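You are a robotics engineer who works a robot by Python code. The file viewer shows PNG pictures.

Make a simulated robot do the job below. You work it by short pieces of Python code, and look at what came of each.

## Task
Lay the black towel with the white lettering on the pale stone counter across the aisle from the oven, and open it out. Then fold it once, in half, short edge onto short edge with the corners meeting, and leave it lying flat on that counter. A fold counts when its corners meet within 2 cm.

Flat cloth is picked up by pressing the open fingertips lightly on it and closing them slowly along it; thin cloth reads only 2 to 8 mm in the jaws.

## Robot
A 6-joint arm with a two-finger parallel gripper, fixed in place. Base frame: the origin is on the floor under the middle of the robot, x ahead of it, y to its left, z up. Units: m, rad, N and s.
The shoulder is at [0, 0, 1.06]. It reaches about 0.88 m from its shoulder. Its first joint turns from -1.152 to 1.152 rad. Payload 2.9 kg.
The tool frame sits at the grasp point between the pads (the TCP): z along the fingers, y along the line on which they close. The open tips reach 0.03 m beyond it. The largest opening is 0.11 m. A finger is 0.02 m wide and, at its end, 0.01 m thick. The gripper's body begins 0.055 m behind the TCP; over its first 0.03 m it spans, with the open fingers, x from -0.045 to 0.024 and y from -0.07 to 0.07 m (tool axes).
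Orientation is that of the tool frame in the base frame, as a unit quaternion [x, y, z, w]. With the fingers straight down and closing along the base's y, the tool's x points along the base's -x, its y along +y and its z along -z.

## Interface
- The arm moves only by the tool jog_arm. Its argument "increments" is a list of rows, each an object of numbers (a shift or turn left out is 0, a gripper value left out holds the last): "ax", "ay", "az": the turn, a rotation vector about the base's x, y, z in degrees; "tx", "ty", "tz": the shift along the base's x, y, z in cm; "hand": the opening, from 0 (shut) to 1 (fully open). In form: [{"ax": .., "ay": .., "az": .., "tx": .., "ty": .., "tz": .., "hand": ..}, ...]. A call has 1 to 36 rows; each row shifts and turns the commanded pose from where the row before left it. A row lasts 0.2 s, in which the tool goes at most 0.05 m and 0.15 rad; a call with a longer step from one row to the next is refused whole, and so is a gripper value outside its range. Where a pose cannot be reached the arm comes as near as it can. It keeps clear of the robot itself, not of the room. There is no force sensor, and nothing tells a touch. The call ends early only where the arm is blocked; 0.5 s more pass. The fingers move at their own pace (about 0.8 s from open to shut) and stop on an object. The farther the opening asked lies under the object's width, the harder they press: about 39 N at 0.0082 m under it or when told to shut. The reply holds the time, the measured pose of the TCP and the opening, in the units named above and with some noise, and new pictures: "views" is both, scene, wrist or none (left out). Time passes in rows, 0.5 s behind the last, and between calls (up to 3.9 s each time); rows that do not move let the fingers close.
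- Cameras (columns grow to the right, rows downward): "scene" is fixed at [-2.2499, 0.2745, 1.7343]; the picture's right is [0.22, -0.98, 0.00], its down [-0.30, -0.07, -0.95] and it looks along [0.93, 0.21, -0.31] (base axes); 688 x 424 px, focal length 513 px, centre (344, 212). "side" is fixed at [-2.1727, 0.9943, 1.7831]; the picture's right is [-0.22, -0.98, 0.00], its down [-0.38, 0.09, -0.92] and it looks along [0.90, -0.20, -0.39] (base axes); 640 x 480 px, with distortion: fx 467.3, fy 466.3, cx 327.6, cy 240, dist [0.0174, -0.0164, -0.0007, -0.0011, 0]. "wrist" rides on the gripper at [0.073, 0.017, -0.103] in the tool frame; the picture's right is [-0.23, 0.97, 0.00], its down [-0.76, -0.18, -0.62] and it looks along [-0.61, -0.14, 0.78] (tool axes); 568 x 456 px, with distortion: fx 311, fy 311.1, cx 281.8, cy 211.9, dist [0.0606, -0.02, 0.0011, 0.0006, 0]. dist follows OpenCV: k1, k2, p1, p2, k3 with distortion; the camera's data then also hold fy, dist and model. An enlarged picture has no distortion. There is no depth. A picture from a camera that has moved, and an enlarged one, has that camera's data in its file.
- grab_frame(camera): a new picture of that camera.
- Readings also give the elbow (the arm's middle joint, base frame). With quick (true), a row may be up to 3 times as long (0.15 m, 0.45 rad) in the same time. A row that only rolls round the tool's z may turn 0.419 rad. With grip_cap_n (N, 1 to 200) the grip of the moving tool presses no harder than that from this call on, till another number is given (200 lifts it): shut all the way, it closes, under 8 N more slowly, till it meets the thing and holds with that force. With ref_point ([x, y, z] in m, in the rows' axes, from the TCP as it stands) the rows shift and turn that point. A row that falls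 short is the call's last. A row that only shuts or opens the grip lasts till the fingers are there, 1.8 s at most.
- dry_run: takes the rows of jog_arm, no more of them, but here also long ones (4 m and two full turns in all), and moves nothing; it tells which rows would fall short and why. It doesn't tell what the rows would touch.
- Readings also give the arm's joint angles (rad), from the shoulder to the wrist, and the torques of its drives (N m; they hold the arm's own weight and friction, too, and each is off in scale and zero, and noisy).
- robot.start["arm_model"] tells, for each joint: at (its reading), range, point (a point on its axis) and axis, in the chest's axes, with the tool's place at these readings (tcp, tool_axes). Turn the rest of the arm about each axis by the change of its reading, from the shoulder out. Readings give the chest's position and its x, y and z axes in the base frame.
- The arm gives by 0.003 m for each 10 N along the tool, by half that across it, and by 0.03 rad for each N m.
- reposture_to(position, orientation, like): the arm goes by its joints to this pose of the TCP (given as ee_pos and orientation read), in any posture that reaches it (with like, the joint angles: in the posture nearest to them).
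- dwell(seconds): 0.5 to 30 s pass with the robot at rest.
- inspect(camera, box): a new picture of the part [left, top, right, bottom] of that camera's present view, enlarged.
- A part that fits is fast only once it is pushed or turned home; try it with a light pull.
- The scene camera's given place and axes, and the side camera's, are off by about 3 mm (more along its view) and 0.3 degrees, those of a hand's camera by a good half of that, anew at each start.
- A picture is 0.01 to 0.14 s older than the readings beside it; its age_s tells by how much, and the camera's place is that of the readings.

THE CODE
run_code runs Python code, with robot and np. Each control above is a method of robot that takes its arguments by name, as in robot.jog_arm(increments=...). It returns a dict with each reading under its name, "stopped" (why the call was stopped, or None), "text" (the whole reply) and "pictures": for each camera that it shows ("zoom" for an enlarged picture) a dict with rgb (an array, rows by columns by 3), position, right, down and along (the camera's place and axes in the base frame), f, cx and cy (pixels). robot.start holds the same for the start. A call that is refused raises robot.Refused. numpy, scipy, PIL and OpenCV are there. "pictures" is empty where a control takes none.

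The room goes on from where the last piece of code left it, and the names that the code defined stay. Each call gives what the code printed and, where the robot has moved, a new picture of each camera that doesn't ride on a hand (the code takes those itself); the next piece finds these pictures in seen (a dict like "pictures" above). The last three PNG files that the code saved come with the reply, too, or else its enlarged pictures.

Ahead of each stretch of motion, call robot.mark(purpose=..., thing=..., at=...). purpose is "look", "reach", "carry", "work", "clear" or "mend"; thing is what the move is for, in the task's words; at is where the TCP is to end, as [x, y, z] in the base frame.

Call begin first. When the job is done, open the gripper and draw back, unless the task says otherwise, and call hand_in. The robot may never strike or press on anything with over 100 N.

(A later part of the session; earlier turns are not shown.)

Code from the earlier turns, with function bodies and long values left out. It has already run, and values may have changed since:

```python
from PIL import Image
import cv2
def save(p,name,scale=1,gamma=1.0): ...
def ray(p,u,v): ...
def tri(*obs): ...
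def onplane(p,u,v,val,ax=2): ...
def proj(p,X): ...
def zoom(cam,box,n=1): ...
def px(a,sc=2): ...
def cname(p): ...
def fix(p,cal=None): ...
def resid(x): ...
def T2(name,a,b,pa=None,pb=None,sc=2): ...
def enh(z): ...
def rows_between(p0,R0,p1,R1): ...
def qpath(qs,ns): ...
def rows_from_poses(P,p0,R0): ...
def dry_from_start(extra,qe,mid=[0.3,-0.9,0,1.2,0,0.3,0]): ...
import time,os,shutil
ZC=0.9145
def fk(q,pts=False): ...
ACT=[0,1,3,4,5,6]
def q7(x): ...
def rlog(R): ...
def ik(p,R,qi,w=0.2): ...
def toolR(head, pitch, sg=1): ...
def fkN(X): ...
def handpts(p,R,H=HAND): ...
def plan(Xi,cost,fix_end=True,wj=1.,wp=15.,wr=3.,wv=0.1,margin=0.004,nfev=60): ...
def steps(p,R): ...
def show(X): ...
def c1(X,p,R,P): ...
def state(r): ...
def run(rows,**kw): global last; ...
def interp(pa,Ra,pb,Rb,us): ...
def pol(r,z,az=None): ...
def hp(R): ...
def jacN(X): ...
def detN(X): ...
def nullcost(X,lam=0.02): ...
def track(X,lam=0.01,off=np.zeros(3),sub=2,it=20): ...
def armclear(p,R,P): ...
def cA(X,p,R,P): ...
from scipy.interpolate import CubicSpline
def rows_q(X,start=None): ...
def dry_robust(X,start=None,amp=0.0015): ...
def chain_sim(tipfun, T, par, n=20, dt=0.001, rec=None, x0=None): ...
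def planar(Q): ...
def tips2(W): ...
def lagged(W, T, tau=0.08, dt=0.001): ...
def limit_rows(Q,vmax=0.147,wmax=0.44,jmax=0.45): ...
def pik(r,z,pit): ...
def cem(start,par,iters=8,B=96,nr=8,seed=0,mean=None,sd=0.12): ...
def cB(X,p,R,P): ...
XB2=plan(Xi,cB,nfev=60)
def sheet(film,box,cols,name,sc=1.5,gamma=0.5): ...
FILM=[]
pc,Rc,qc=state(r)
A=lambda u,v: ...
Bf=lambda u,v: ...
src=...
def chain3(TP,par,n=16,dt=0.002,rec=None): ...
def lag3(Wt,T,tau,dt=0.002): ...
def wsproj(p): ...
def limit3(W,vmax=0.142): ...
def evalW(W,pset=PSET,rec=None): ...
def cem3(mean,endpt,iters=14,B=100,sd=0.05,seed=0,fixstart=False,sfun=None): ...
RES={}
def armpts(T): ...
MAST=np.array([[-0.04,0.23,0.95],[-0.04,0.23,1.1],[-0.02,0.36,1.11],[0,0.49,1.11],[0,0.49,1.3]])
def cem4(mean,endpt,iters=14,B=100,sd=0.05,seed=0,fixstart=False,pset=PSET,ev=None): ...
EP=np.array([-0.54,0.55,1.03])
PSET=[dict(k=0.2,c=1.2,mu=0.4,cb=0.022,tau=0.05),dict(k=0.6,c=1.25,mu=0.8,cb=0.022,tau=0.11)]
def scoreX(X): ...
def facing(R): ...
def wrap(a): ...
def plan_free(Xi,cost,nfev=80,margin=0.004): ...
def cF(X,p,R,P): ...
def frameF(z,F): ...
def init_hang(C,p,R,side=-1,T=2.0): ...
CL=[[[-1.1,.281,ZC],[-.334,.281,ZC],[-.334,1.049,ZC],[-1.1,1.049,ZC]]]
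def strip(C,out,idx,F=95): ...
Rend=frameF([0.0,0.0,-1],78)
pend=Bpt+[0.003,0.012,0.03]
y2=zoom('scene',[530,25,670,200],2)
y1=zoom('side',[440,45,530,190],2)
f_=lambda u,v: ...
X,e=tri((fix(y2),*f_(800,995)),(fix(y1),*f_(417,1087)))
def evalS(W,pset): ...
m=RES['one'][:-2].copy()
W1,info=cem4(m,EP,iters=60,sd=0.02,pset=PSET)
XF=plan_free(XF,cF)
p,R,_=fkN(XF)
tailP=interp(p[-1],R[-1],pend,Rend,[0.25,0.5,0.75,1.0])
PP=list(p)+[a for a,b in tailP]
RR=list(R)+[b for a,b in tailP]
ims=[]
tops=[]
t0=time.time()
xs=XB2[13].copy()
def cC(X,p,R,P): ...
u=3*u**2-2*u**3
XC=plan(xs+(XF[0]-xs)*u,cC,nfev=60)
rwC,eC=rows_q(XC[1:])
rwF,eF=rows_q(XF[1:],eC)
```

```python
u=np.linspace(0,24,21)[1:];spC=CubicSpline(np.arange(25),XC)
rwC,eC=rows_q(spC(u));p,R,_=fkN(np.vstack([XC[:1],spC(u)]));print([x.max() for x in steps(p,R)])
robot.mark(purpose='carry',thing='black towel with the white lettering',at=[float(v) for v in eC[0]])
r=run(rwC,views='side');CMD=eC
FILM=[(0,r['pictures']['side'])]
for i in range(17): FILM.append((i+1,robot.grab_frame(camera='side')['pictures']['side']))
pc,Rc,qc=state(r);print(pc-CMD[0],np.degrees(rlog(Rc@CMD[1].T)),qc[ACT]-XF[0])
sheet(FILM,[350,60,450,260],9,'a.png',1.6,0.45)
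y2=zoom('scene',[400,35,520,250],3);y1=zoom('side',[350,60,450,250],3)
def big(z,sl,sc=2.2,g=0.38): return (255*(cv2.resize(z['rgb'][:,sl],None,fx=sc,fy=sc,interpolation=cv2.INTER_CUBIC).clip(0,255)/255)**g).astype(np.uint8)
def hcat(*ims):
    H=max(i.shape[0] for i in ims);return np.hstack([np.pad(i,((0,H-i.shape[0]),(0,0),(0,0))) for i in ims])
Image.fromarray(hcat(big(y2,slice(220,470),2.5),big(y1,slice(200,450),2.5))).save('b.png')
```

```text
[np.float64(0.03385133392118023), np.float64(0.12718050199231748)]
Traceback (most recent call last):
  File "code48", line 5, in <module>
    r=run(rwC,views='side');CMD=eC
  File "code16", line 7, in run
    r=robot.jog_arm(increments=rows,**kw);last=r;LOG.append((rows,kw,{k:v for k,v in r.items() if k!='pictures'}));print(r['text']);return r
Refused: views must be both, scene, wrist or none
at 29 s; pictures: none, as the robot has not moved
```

```python
r=run(rwC,views='none');CMD=eC
FILM=[]
for i in range(18): FILM.append((i,robot.grab_frame(camera='side')['pictures']['side']))
pc,Rc,qc=state(r);print(pc-CMD[0],np.degrees(rlog(Rc@CMD[1].T)),qc[ACT]-XF[0])
sheet(FILM,[350,60,450,260],9,'a.png',1.6,0.45)
y2=zoom('scene',[400,35,520,250],3);y1=zoom('side',[350,60,450,250],3)
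def big(z,sl,sc=2.2,g=0.38): return (255*(cv2.resize(z['rgb'][:,sl],None,fx=sc,fy=sc,interpolation=cv2.INTER_CUBIC).clip(0,255)/255)**g).astype(np.uint8)
def hcat(*ims):
    H=max(i.shape[0] for i in ims);return np.hstack([np.pad(i,((0,H-i.shape[0]),(0,0),(0,0))) for i in ims])
Image.fromarray(hcat(big(y2,slice(220,470),2.5),big(y1,slice(200,450),2.5))).save('b.png')
```

```text
t: 33.5
ee_pos: [-0.3358, 0.2668, 1.6423]
orientation: [0.049, -0.512, -0.589, 0.623]
opening: 0.0018
joint angles: [0.829, -1.094, 0.0, 1.408, 0.682, -1.337, -0.105]
joint torques: [0.15, 10.5, 0.13, 0.55, -0.73, 0.6, 0.08]
elbow: [-0.2118, 0.2291, 1.2541]
joints allow a turn about the tool's z of: [3.316, -2.967]
chest position: [-0.0004, 0.0, 1.0611]
chest axes: [[1.0, 0.0, 0.0], [0.0, 1.0, 0.0], [0.0, 0.0, 1.0]]
[ 0.0005 -0.0003  0.0016] [-0.2825 -0.1695  0.0643] [ 0.0024  0.0109 -0.0114  0.0165 -0.0019  0.0193]
at 37 s; pictures: scene, side, a.png, b.png
```

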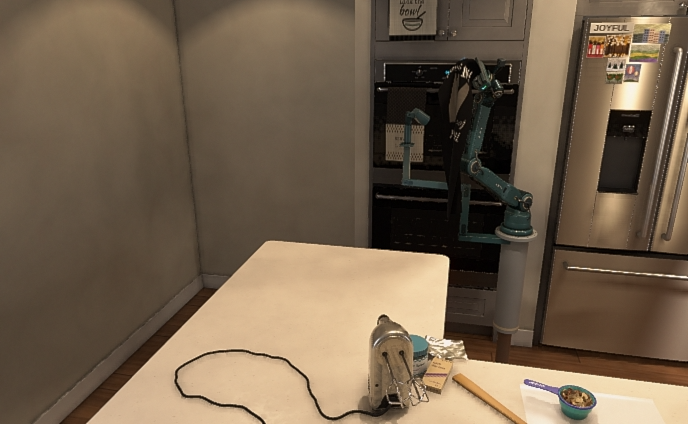

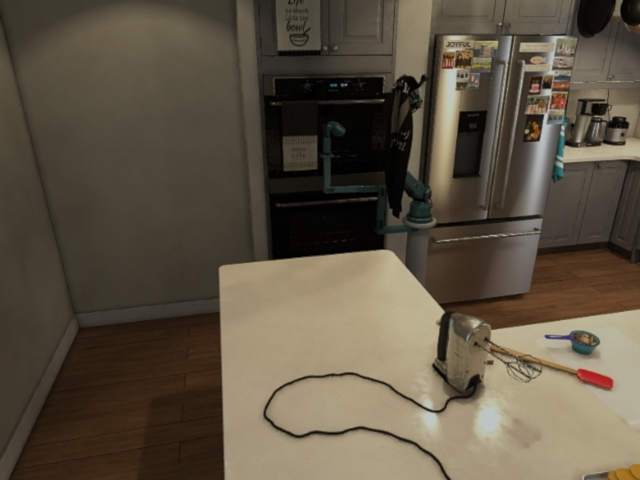

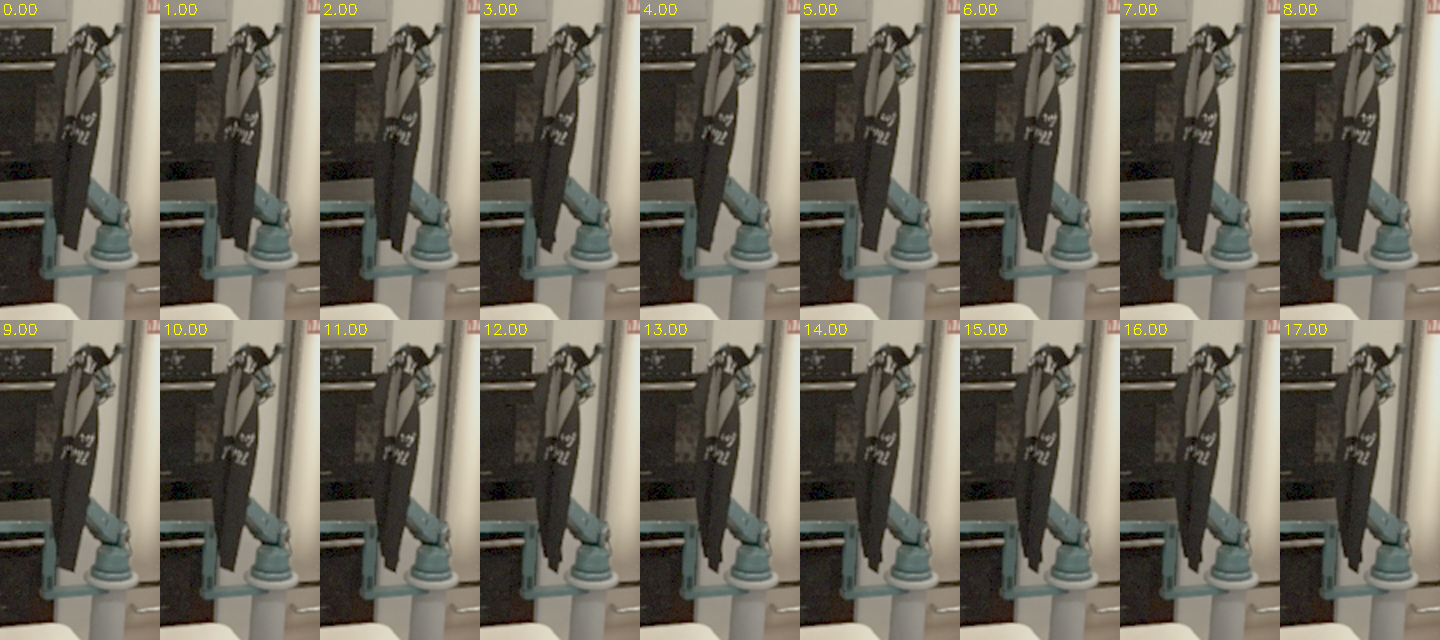

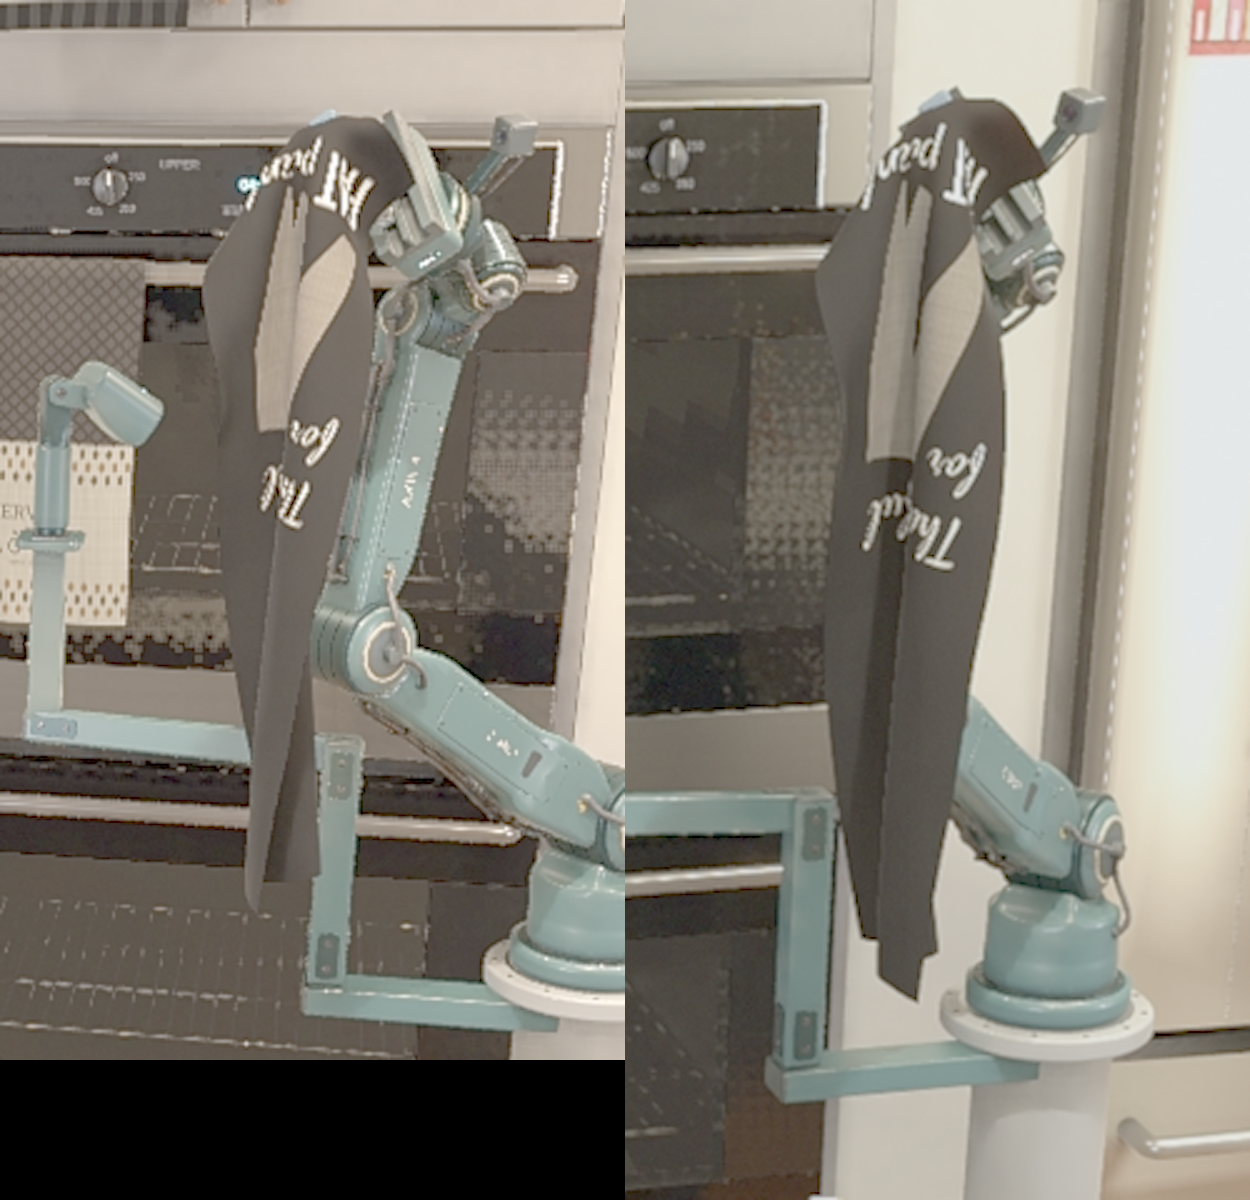

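```python
ya=zoom('scene',[400,160,515,231],4);yb=zoom('side',[345,150,452,230],4)
Image.fromarray(hcat(big(ya,slice(180,480),2.2,0.33),big(yb,slice(170,470),2.0,0.33))).save('b.png')
ya2=zoom('scene',[405,50,520,121],4);yb2=zoom('side',[350,65,457,145],4)
Image.fromarray(hcat(big(ya2,slice(180,500),2.2,0.33),big(yb2,slice(170,490),2.0,0.33))).save('a.png')
w5=zoom('wrist',[0,0,568,456],3);save(w5,'w.png',2,0.42)
```

```text
at 37 s; pictures: b.png, a.png, w.png
```

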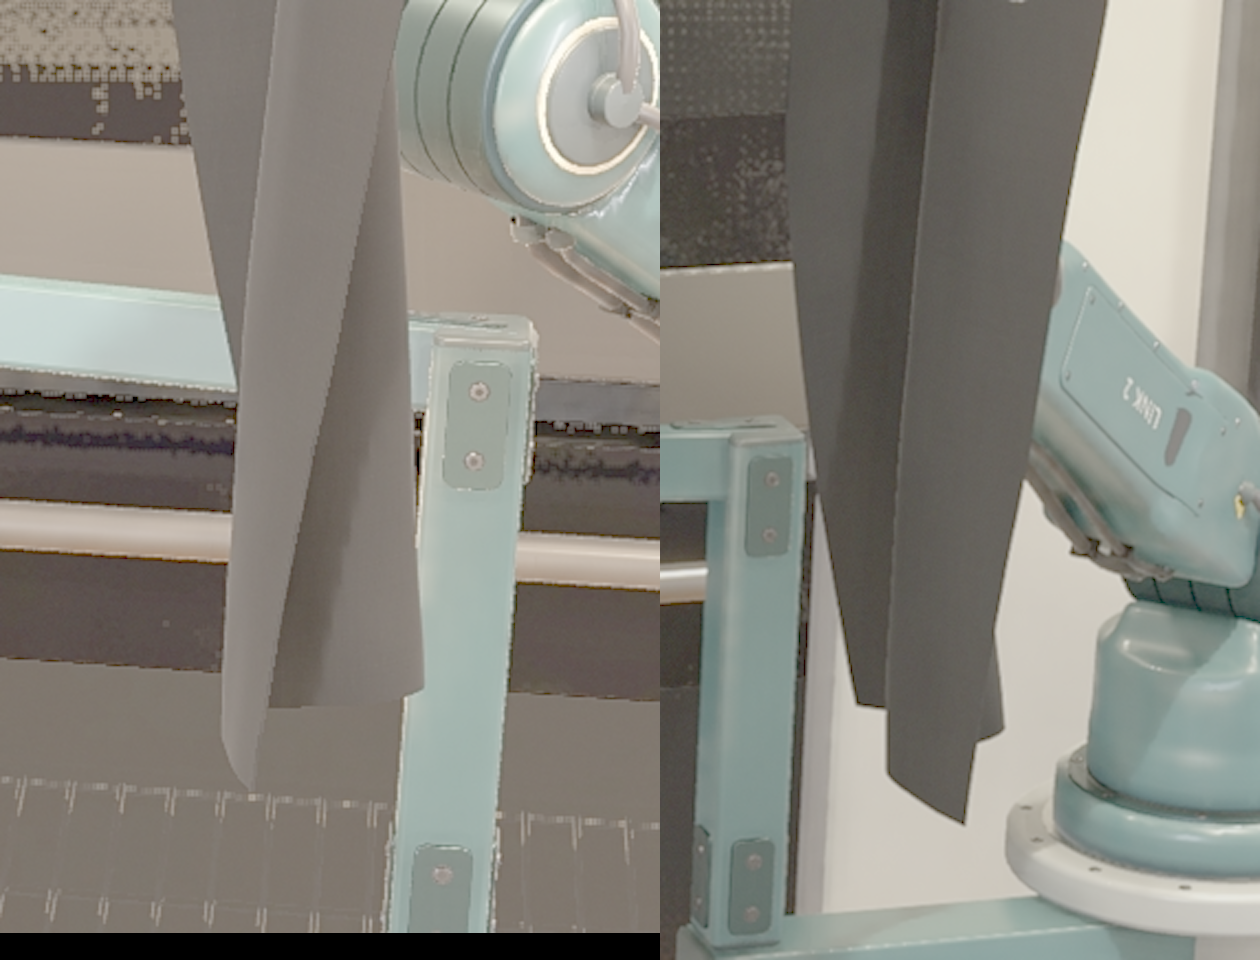

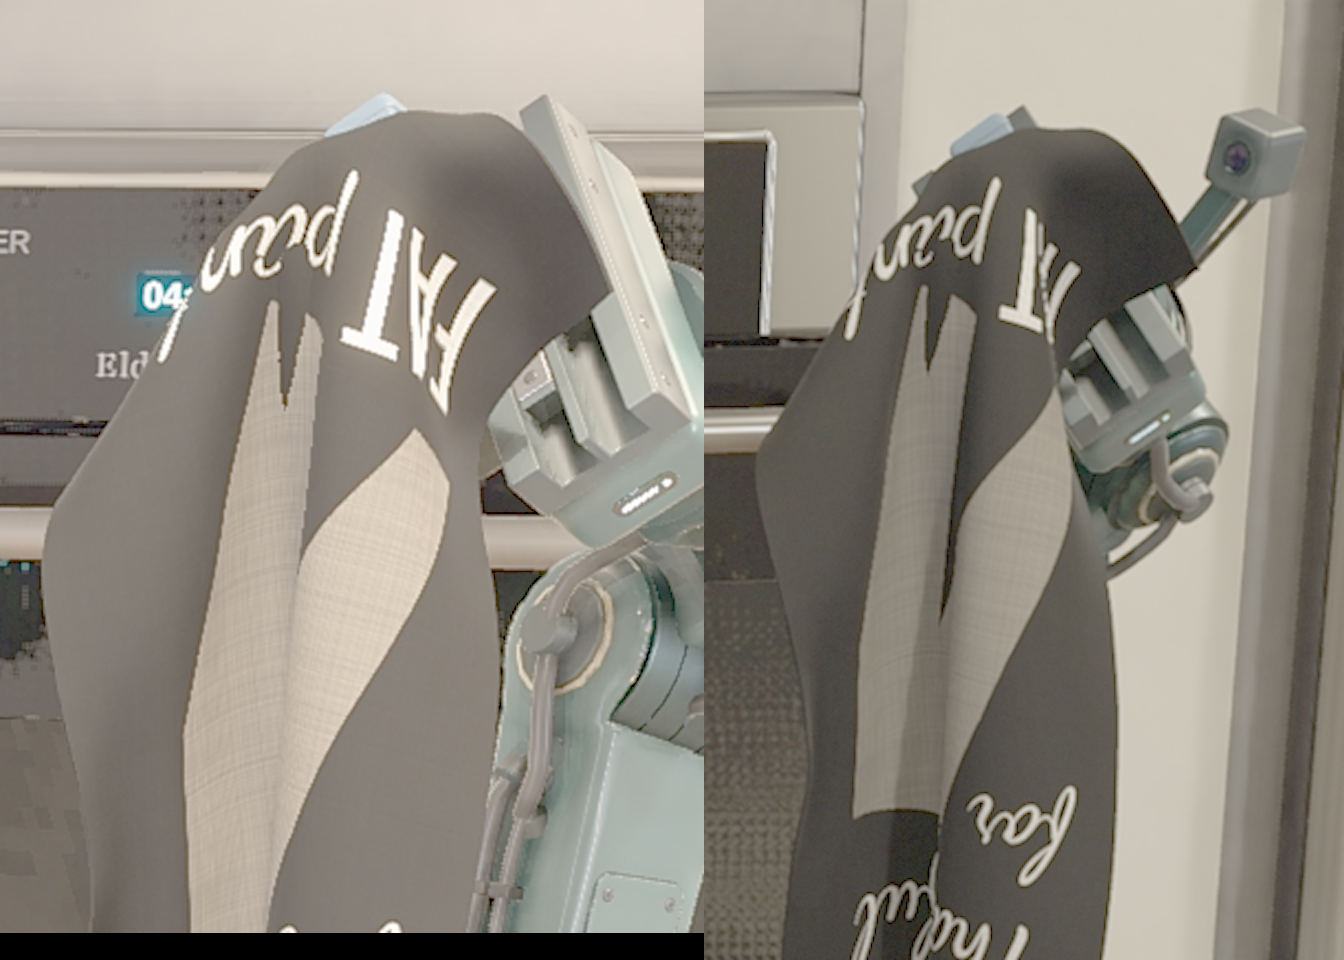

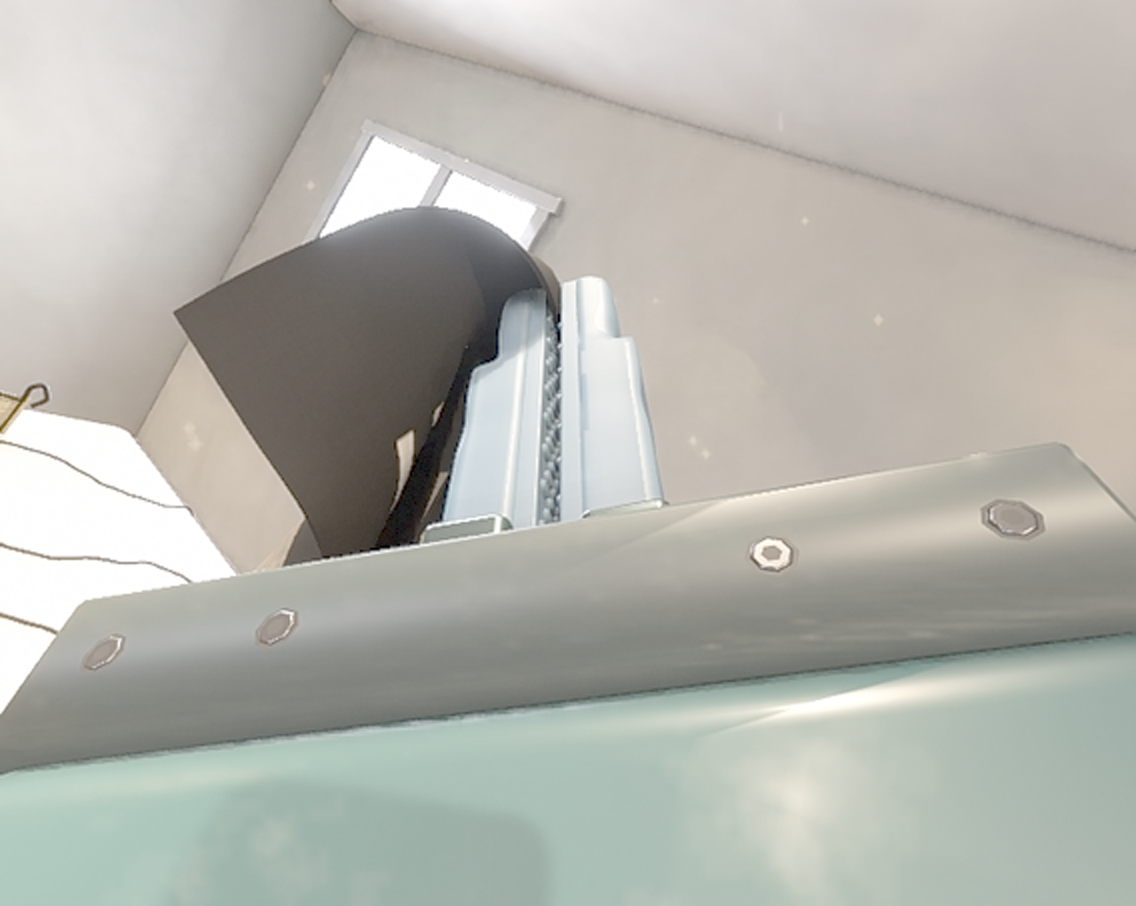

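```python
A=lambda u,v:((u+.5)/2.2-.5+180,(v+.5)/2.2-.5);Bf=lambda u,v:((u-660+.5)/2-.5+170,(v+.5)/2-.5)
tip=pc+0.03*Rc[:,2];print('tip',tip)
for nm,a,b in [('near corner',(252,792),(965,825)),('ridge',(222,738),(888,772)),('valley',(422,690),(1003,728))]:
    X,e=tri((fix(ya),*A(*a)),(fix(yb),*Bf(*b)));print(nm,X-tip,np.round(e,4))
print('far corner',[onplane(fix(yb),*Bf(857,703),tip[2]-d)-tip for d in (0.55,0.56,0.57)])
src=src.replace("S.Cn=n*np.sign(h)[:,None]","""
        t=t[ok];sg=np.sign(h);old=S.side[i,t];fresh=(S.seen[i,t]!=S.tick-1)|(np.abs(h)>S.th+0.002)
        sg=np.where(fresh,sg,old);S.side[i,t]=sg;S.seen[i,t]=S.tick;S.Cn=n*sg[:,None]""".replace("\n        t=t[ok]","t=t[ok]",1))
src=src.replace("X=S.X;c=X[S.T].mean(1);","S.tick+=1;X=S.X;c=X[S.T].mean(1);").replace("S.th=0.004","S.th=0.003;S.tick=5;S.side=np.zeros((N,len(S.T)),np.int8);S.seen=np.zeros((N,len(S.T)),np.int32)")
src=src.replace("cKDTree(c),0.021","cKDTree(c),0.8*S.hy+0.004").replace("axis=1)>0.031","axis=1)>1.25*S.hy").replace("1e5*(S.th-g)-200*vn","4e5*(S.th-g)-400*vn")
exec(src)
def sections(C,tip,size=200):
    im=np.full((size,size,3),235,np.uint8);G=C.X.reshape(C.ny,C.nx,3)
    for j,col in ((C.ny//4,(200,200,0)),(C.ny//2,(0,150,0)),(-1,(200,0,0))):
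        P=(G[j]-tip)[:,:2];cv2.polylines(im,[np.int32(np.c_[size/2-P[:,1]*900,size/2-P[:,0]*900]*16)],False,col,1,16,4)
    return im
ims=[];t0=time.time();sdv=np.array([-0.35,-0.94,0])
for cb,sh,comp,npin in [(0.012,0.002,1,4),(0.015,0.002,1,4),(0.018,0.002,1,4),(0.015,0.01,1,4),(0.018,0.0007,1,4),(0.021,0.002,1,4)]:
    C=Cloth(nx=11,ny=31,cb=cb,shear=sh,comp=comp,L=0.585)
    init_hang(C,pc,Rc,side=-0.3,T=2.0)
    print(cb,sh,round(time.time()-t0),np.round(C.X[[0,10,-11,-6,-1]]-tip,3).tolist())
    ims.append(np.vstack([C.draw(C.X,sdv,(0,0,1),tip-[0,0,.28],900,(200,560)),sections(C,tip)]))
Image.fromarray(np.hstack(ims)).save('a.png')
```

```text
tip [-0.3567  0.2831  1.6564]
near corner [-0.0778  0.008  -0.5591] [0.0004 0.0004]
ridge [-0.0258  0.0176 -0.5592] [0.0027 0.0027]
valley [ 0.0033 -0.0373 -0.5535] [0.0003 0.0003]
far corner [array([ 0.0316,  0.0092, -0.55  ]), array([ 0.0589, -0.0012, -0.56  ]), array([ 0.0862, -0.0116, -0.57  ])]
0.012 0.002 7 [[-0.043, 0.004, -0.027], [-0.042, 0.011, -0.032], [-0.002, 0.0, -0.593], [0.085, 0.014, -0.565], [-0.001, -0.003, -0.593]]
0.015 0.002 15 [[-0.037, 0.006, -0.024], [-0.055, 0.005, -0.024], [0.001, -0.002, -0.592], [0.07, -0.042, -0.565], [0.008, -0.005, -0.592]]
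0.018 0.002 23 [[-0.028, 0.003, -0.053], [-0.02, 0.021, -0.039], [0.001, 0.003, -0.593], [0.079, 0.014, -0.566], [0.007, -0.002, -0.593]]
0.015 0.01 30 [[-0.031, 0.034, -0.001], [-0.031, 0.029, 0.002], [-0.004, 0.02, -0.577], [0.015, -0.061, -0.567], [-0.024, 0.013, -0.575]]
0.018 0.0007 39 [[-0.015, -0.019, -0.06], [-0.015, -0.003, -0.057], [0.011, 0.0, -0.597], [0.075, 0.007, -0.564], [0.021, 0.014, -0.592]]
0.021 0.002 47 [[-0.025, 0.006, -0.023], [-0.018, 0.032, -0.024], [0.002, 0.008, -0.594], [0.076, -0.021, -0.567], [-0.003, -0.014, -0.593]]
at 37 s; pictures: a.png
```

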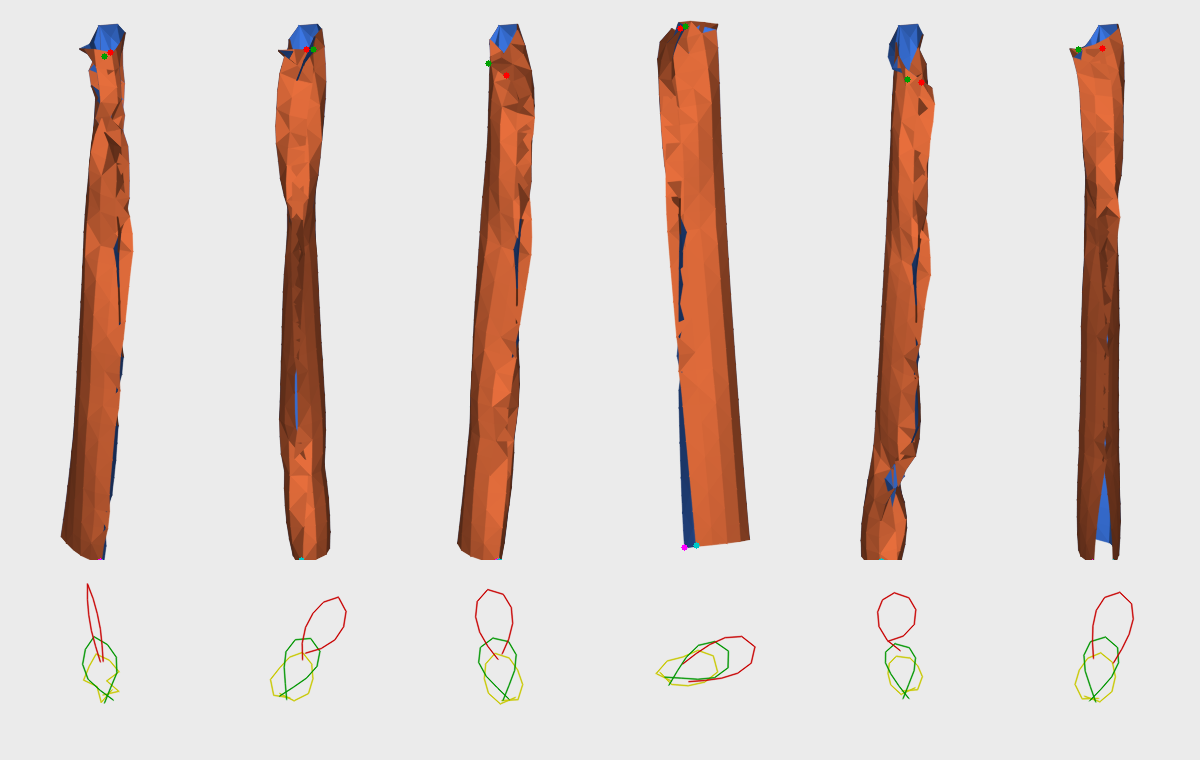

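```python
rwF,eF=rows_q(XF[1:]);d=robot.dry_run(increments=rwF);print(d['text'])
assert 'every row' in d['text']
robot.mark(purpose='work',thing='black towel: lay it on the counter and open it out',at=[float(v) for v in eF[0]])
t_before=robot.dwell(seconds=0.5)['t'] if False else None
r=run(rwF,quick=True,views='both');CMD=eF
pc,Rc,qc=state(r);print(pc-CMD[0],np.degrees(rlog(Rc@CMD[1].T)),qc[ACT]-XF[-1])
def look(boxA=[270,200,470,323],boxB=[240,215,440,365],g=0.55,n=2):
    global ya,yb
    ya=zoom('scene',boxA,n);yb=zoom('side',boxB,n);save(ya,'a.png',2,g);save(yb,'b.png',2,g)
look()
w5=zoom('wrist',[0,0,568,456],2);save(w5,'w.png',2,0.55)
```

```text
every row is in reach
t: 41.0
ee_pos: [-0.5794, 0.3655, 1.0627]
orientation: [0.089, 0.975, 0.187, -0.081]
opening: 0.0017
joint angles: [0.567, -1.414, 0.0, 0.311, 1.075, -1.862, 0.63]
joint torques: [-0.13, 17.14, 0.14, 5.93, -0.27, -0.17, 0.01]
elbow: [-0.3006, 0.1933, 1.1454]
joints allow a turn about the tool's z of: [2.269, -3.665]
chest position: [-0.0004, 0.0, 1.0611]
chest axes: [[1.0, 0.0001, 0.0], [-0.0001, 1.0, 0.0], [0.0, 0.0, 1.0]]
[ 0.0018 -0.0032 -0.0021] [-0.1209 -0.1119 -0.1662] [ 0.0047  0.0421 -0.0948  0.1356  0.0289  0.1411]
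at 42 s; pictures: scene, side, a.png, b.png, w.png
```

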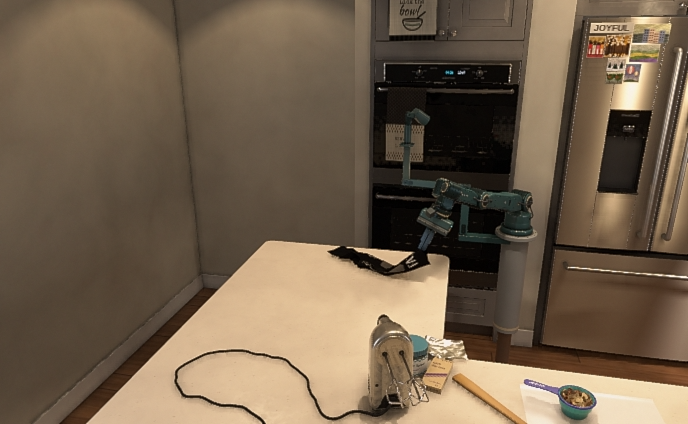

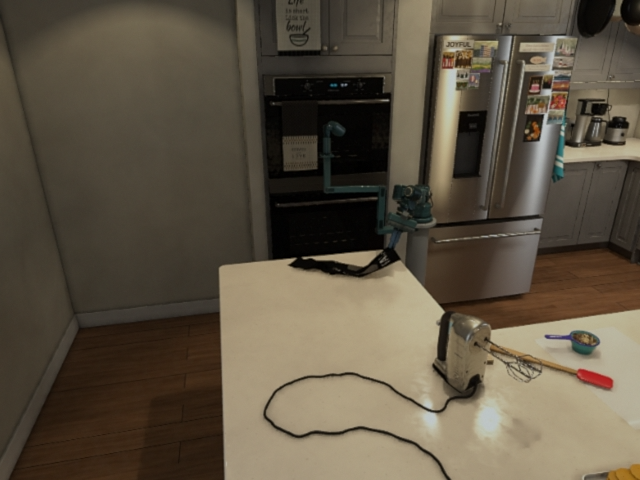

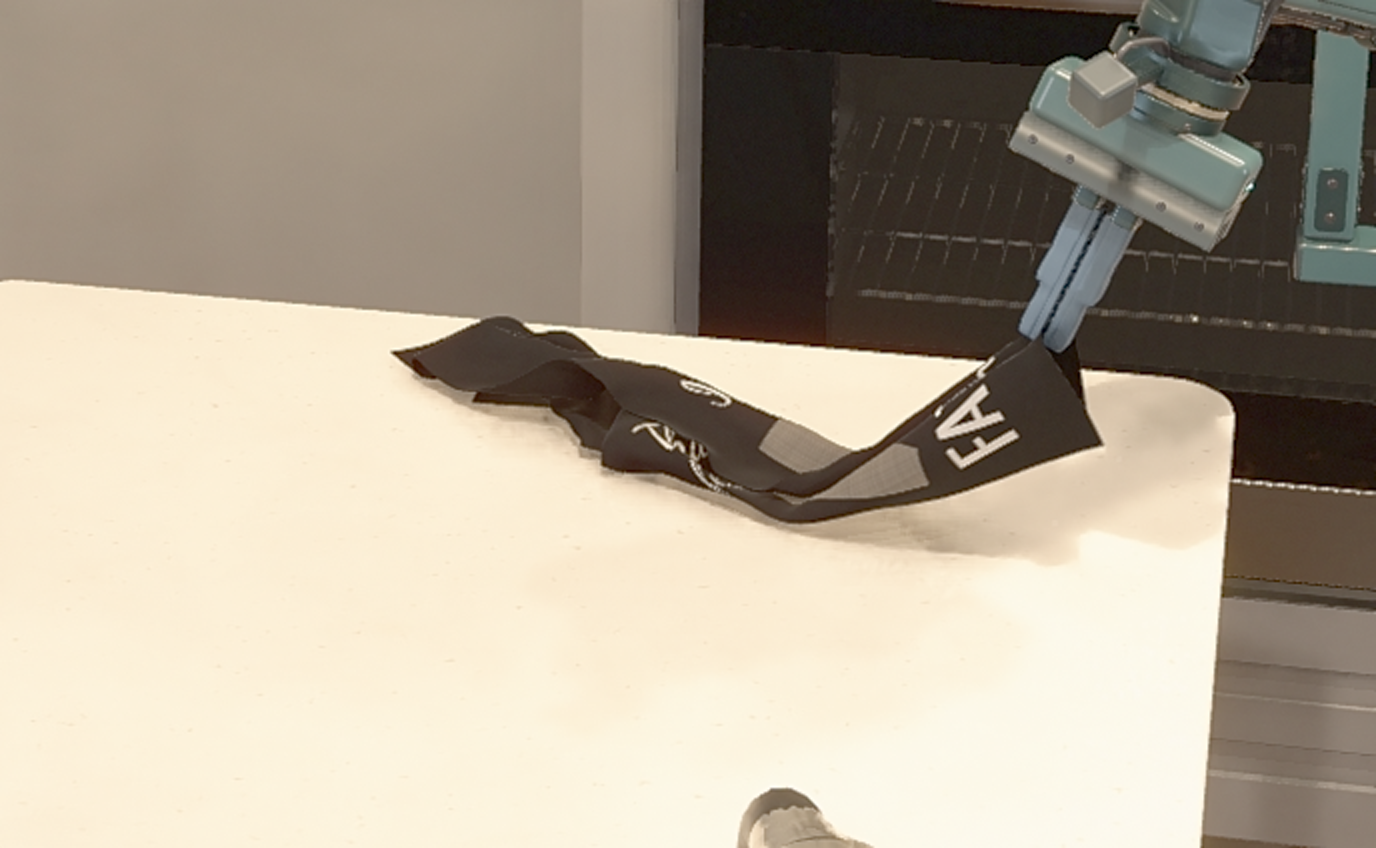

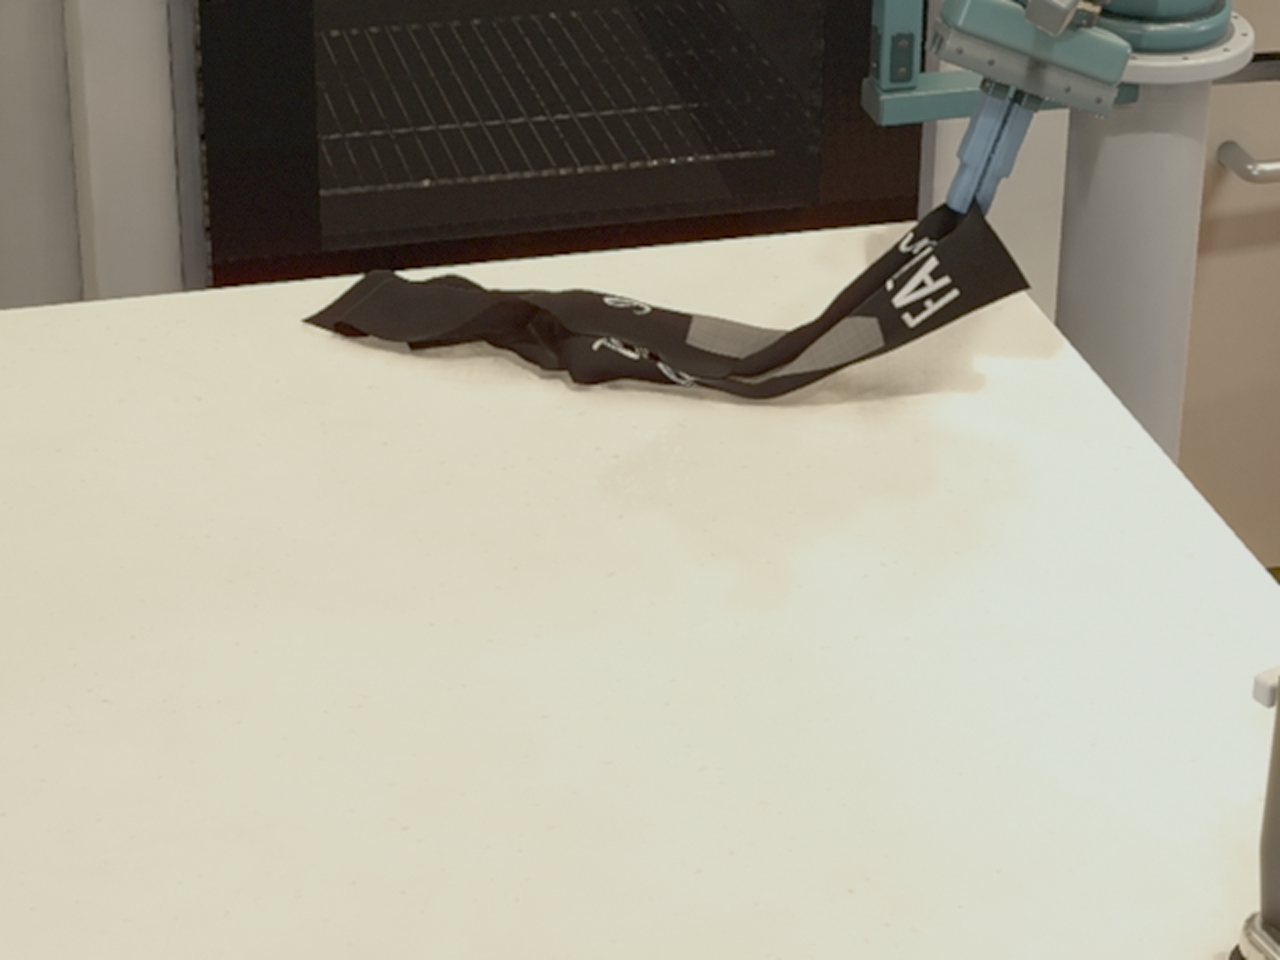

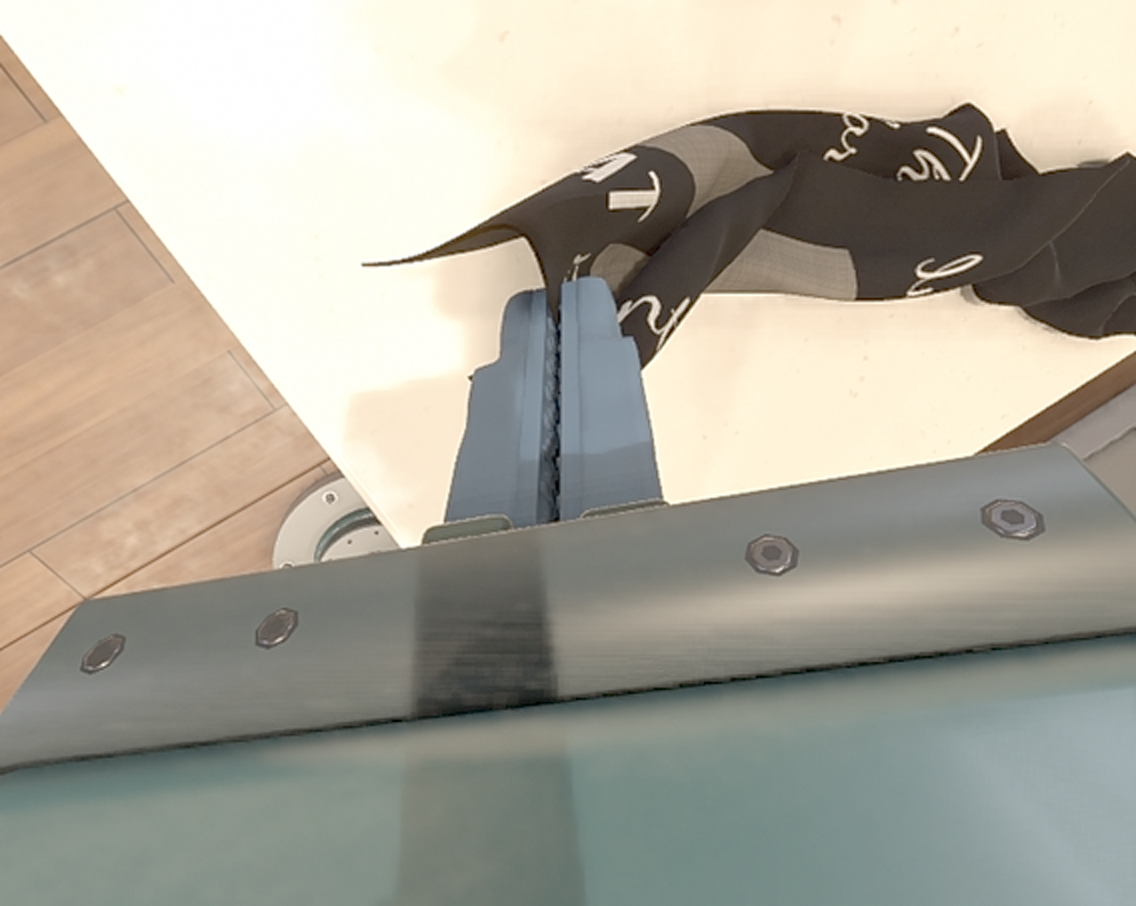

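```python
def topview(p,z=ZC+0.002,xr=(-0.9,-0.25),yr=(0.2,1.0),res=0.001,gamma=0.5,grid=True):
    # picture: right = -y, up = +x
    ys=np.arange(yr[1],yr[0],-res);xs_=np.arange(xr[1],xr[0],-res);Y,X=np.meshgrid(ys,xs_)
    Pw=np.stack([X.ravel(),Y.ravel(),np.full(X.size,z)],1)-np.array(p['position'])
    d=Pw@p['along'];a=(Pw@p['right'])/d;b=(Pw@p['down'])/d
    if p.get('dist') is not None:
        k1,k2,p1,p2,_=p['dist'];r2=a*a+b*b;g=1+k1*r2+k2*r2*r2;bad=r2>2.5
        a,b=a*g+2*p1*a*b+p2*(r2+2*a*a),b*g+p1*(r2+2*b*b)+2*p2*a*b;d=np.where(bad,-1,d)
    u=np.where(d>0,a*p['f']+p['cx'],-9);v=np.where(d>0,b*p.get('fy',p['f'])+p['cy'],-9)
    im=cv2.remap(p['rgb'].astype(np.float32),u.reshape(X.shape).astype(np.float32),v.reshape(X.shape).astype(np.float32),cv2.INTER_CUBIC)
    im=(255*(im.clip(0,255)/255)**gamma).astype(np.uint8)
    f=lambda x,y:(int(round((yr[1]-y)/res)),int(round((xr[1]-x)/res)))
    if grid:
        for x in np.arange(-1.2,0,0.1):
            for y in np.arange(0,1.2,0.1):
                cv2.drawMarker(im,f(x,y),(0,120,255),cv2.MARKER_CROSS,7,1)
            cv2.putText(im,'%.1f'%x,(2,f(x,0)[1]+4),0,0.4,(255,0,0),1)
        for y in np.arange(0,1.2,0.1): cv2.putText(im,'%.1f'%y,(f(0,y)[0]-10,im.shape[0]-4),0,0.4,(255,0,0),1)
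        an=np.radians(np.arange(110,170,1.5))
        for rr in (0.63,0.69):
            for a_ in an: cv2.circle(im,f(rr*np.cos(a_),rr*np.sin(a_)),1,(0,200,0),-1)
    return im
ya=zoom('scene',[320,228,435,299],4);yb=zoom('side',[285,225,405,315],4);save(ya,'a.png',2,0.36);save(yb,'b.png',2,0.36)
Image.fromarray(hcat(topview(fix(ya),gamma=.4),topview(w5,gamma=.5))).save('c.png')
```

```text
at 42 s; pictures: a.png, b.png, c.png
```

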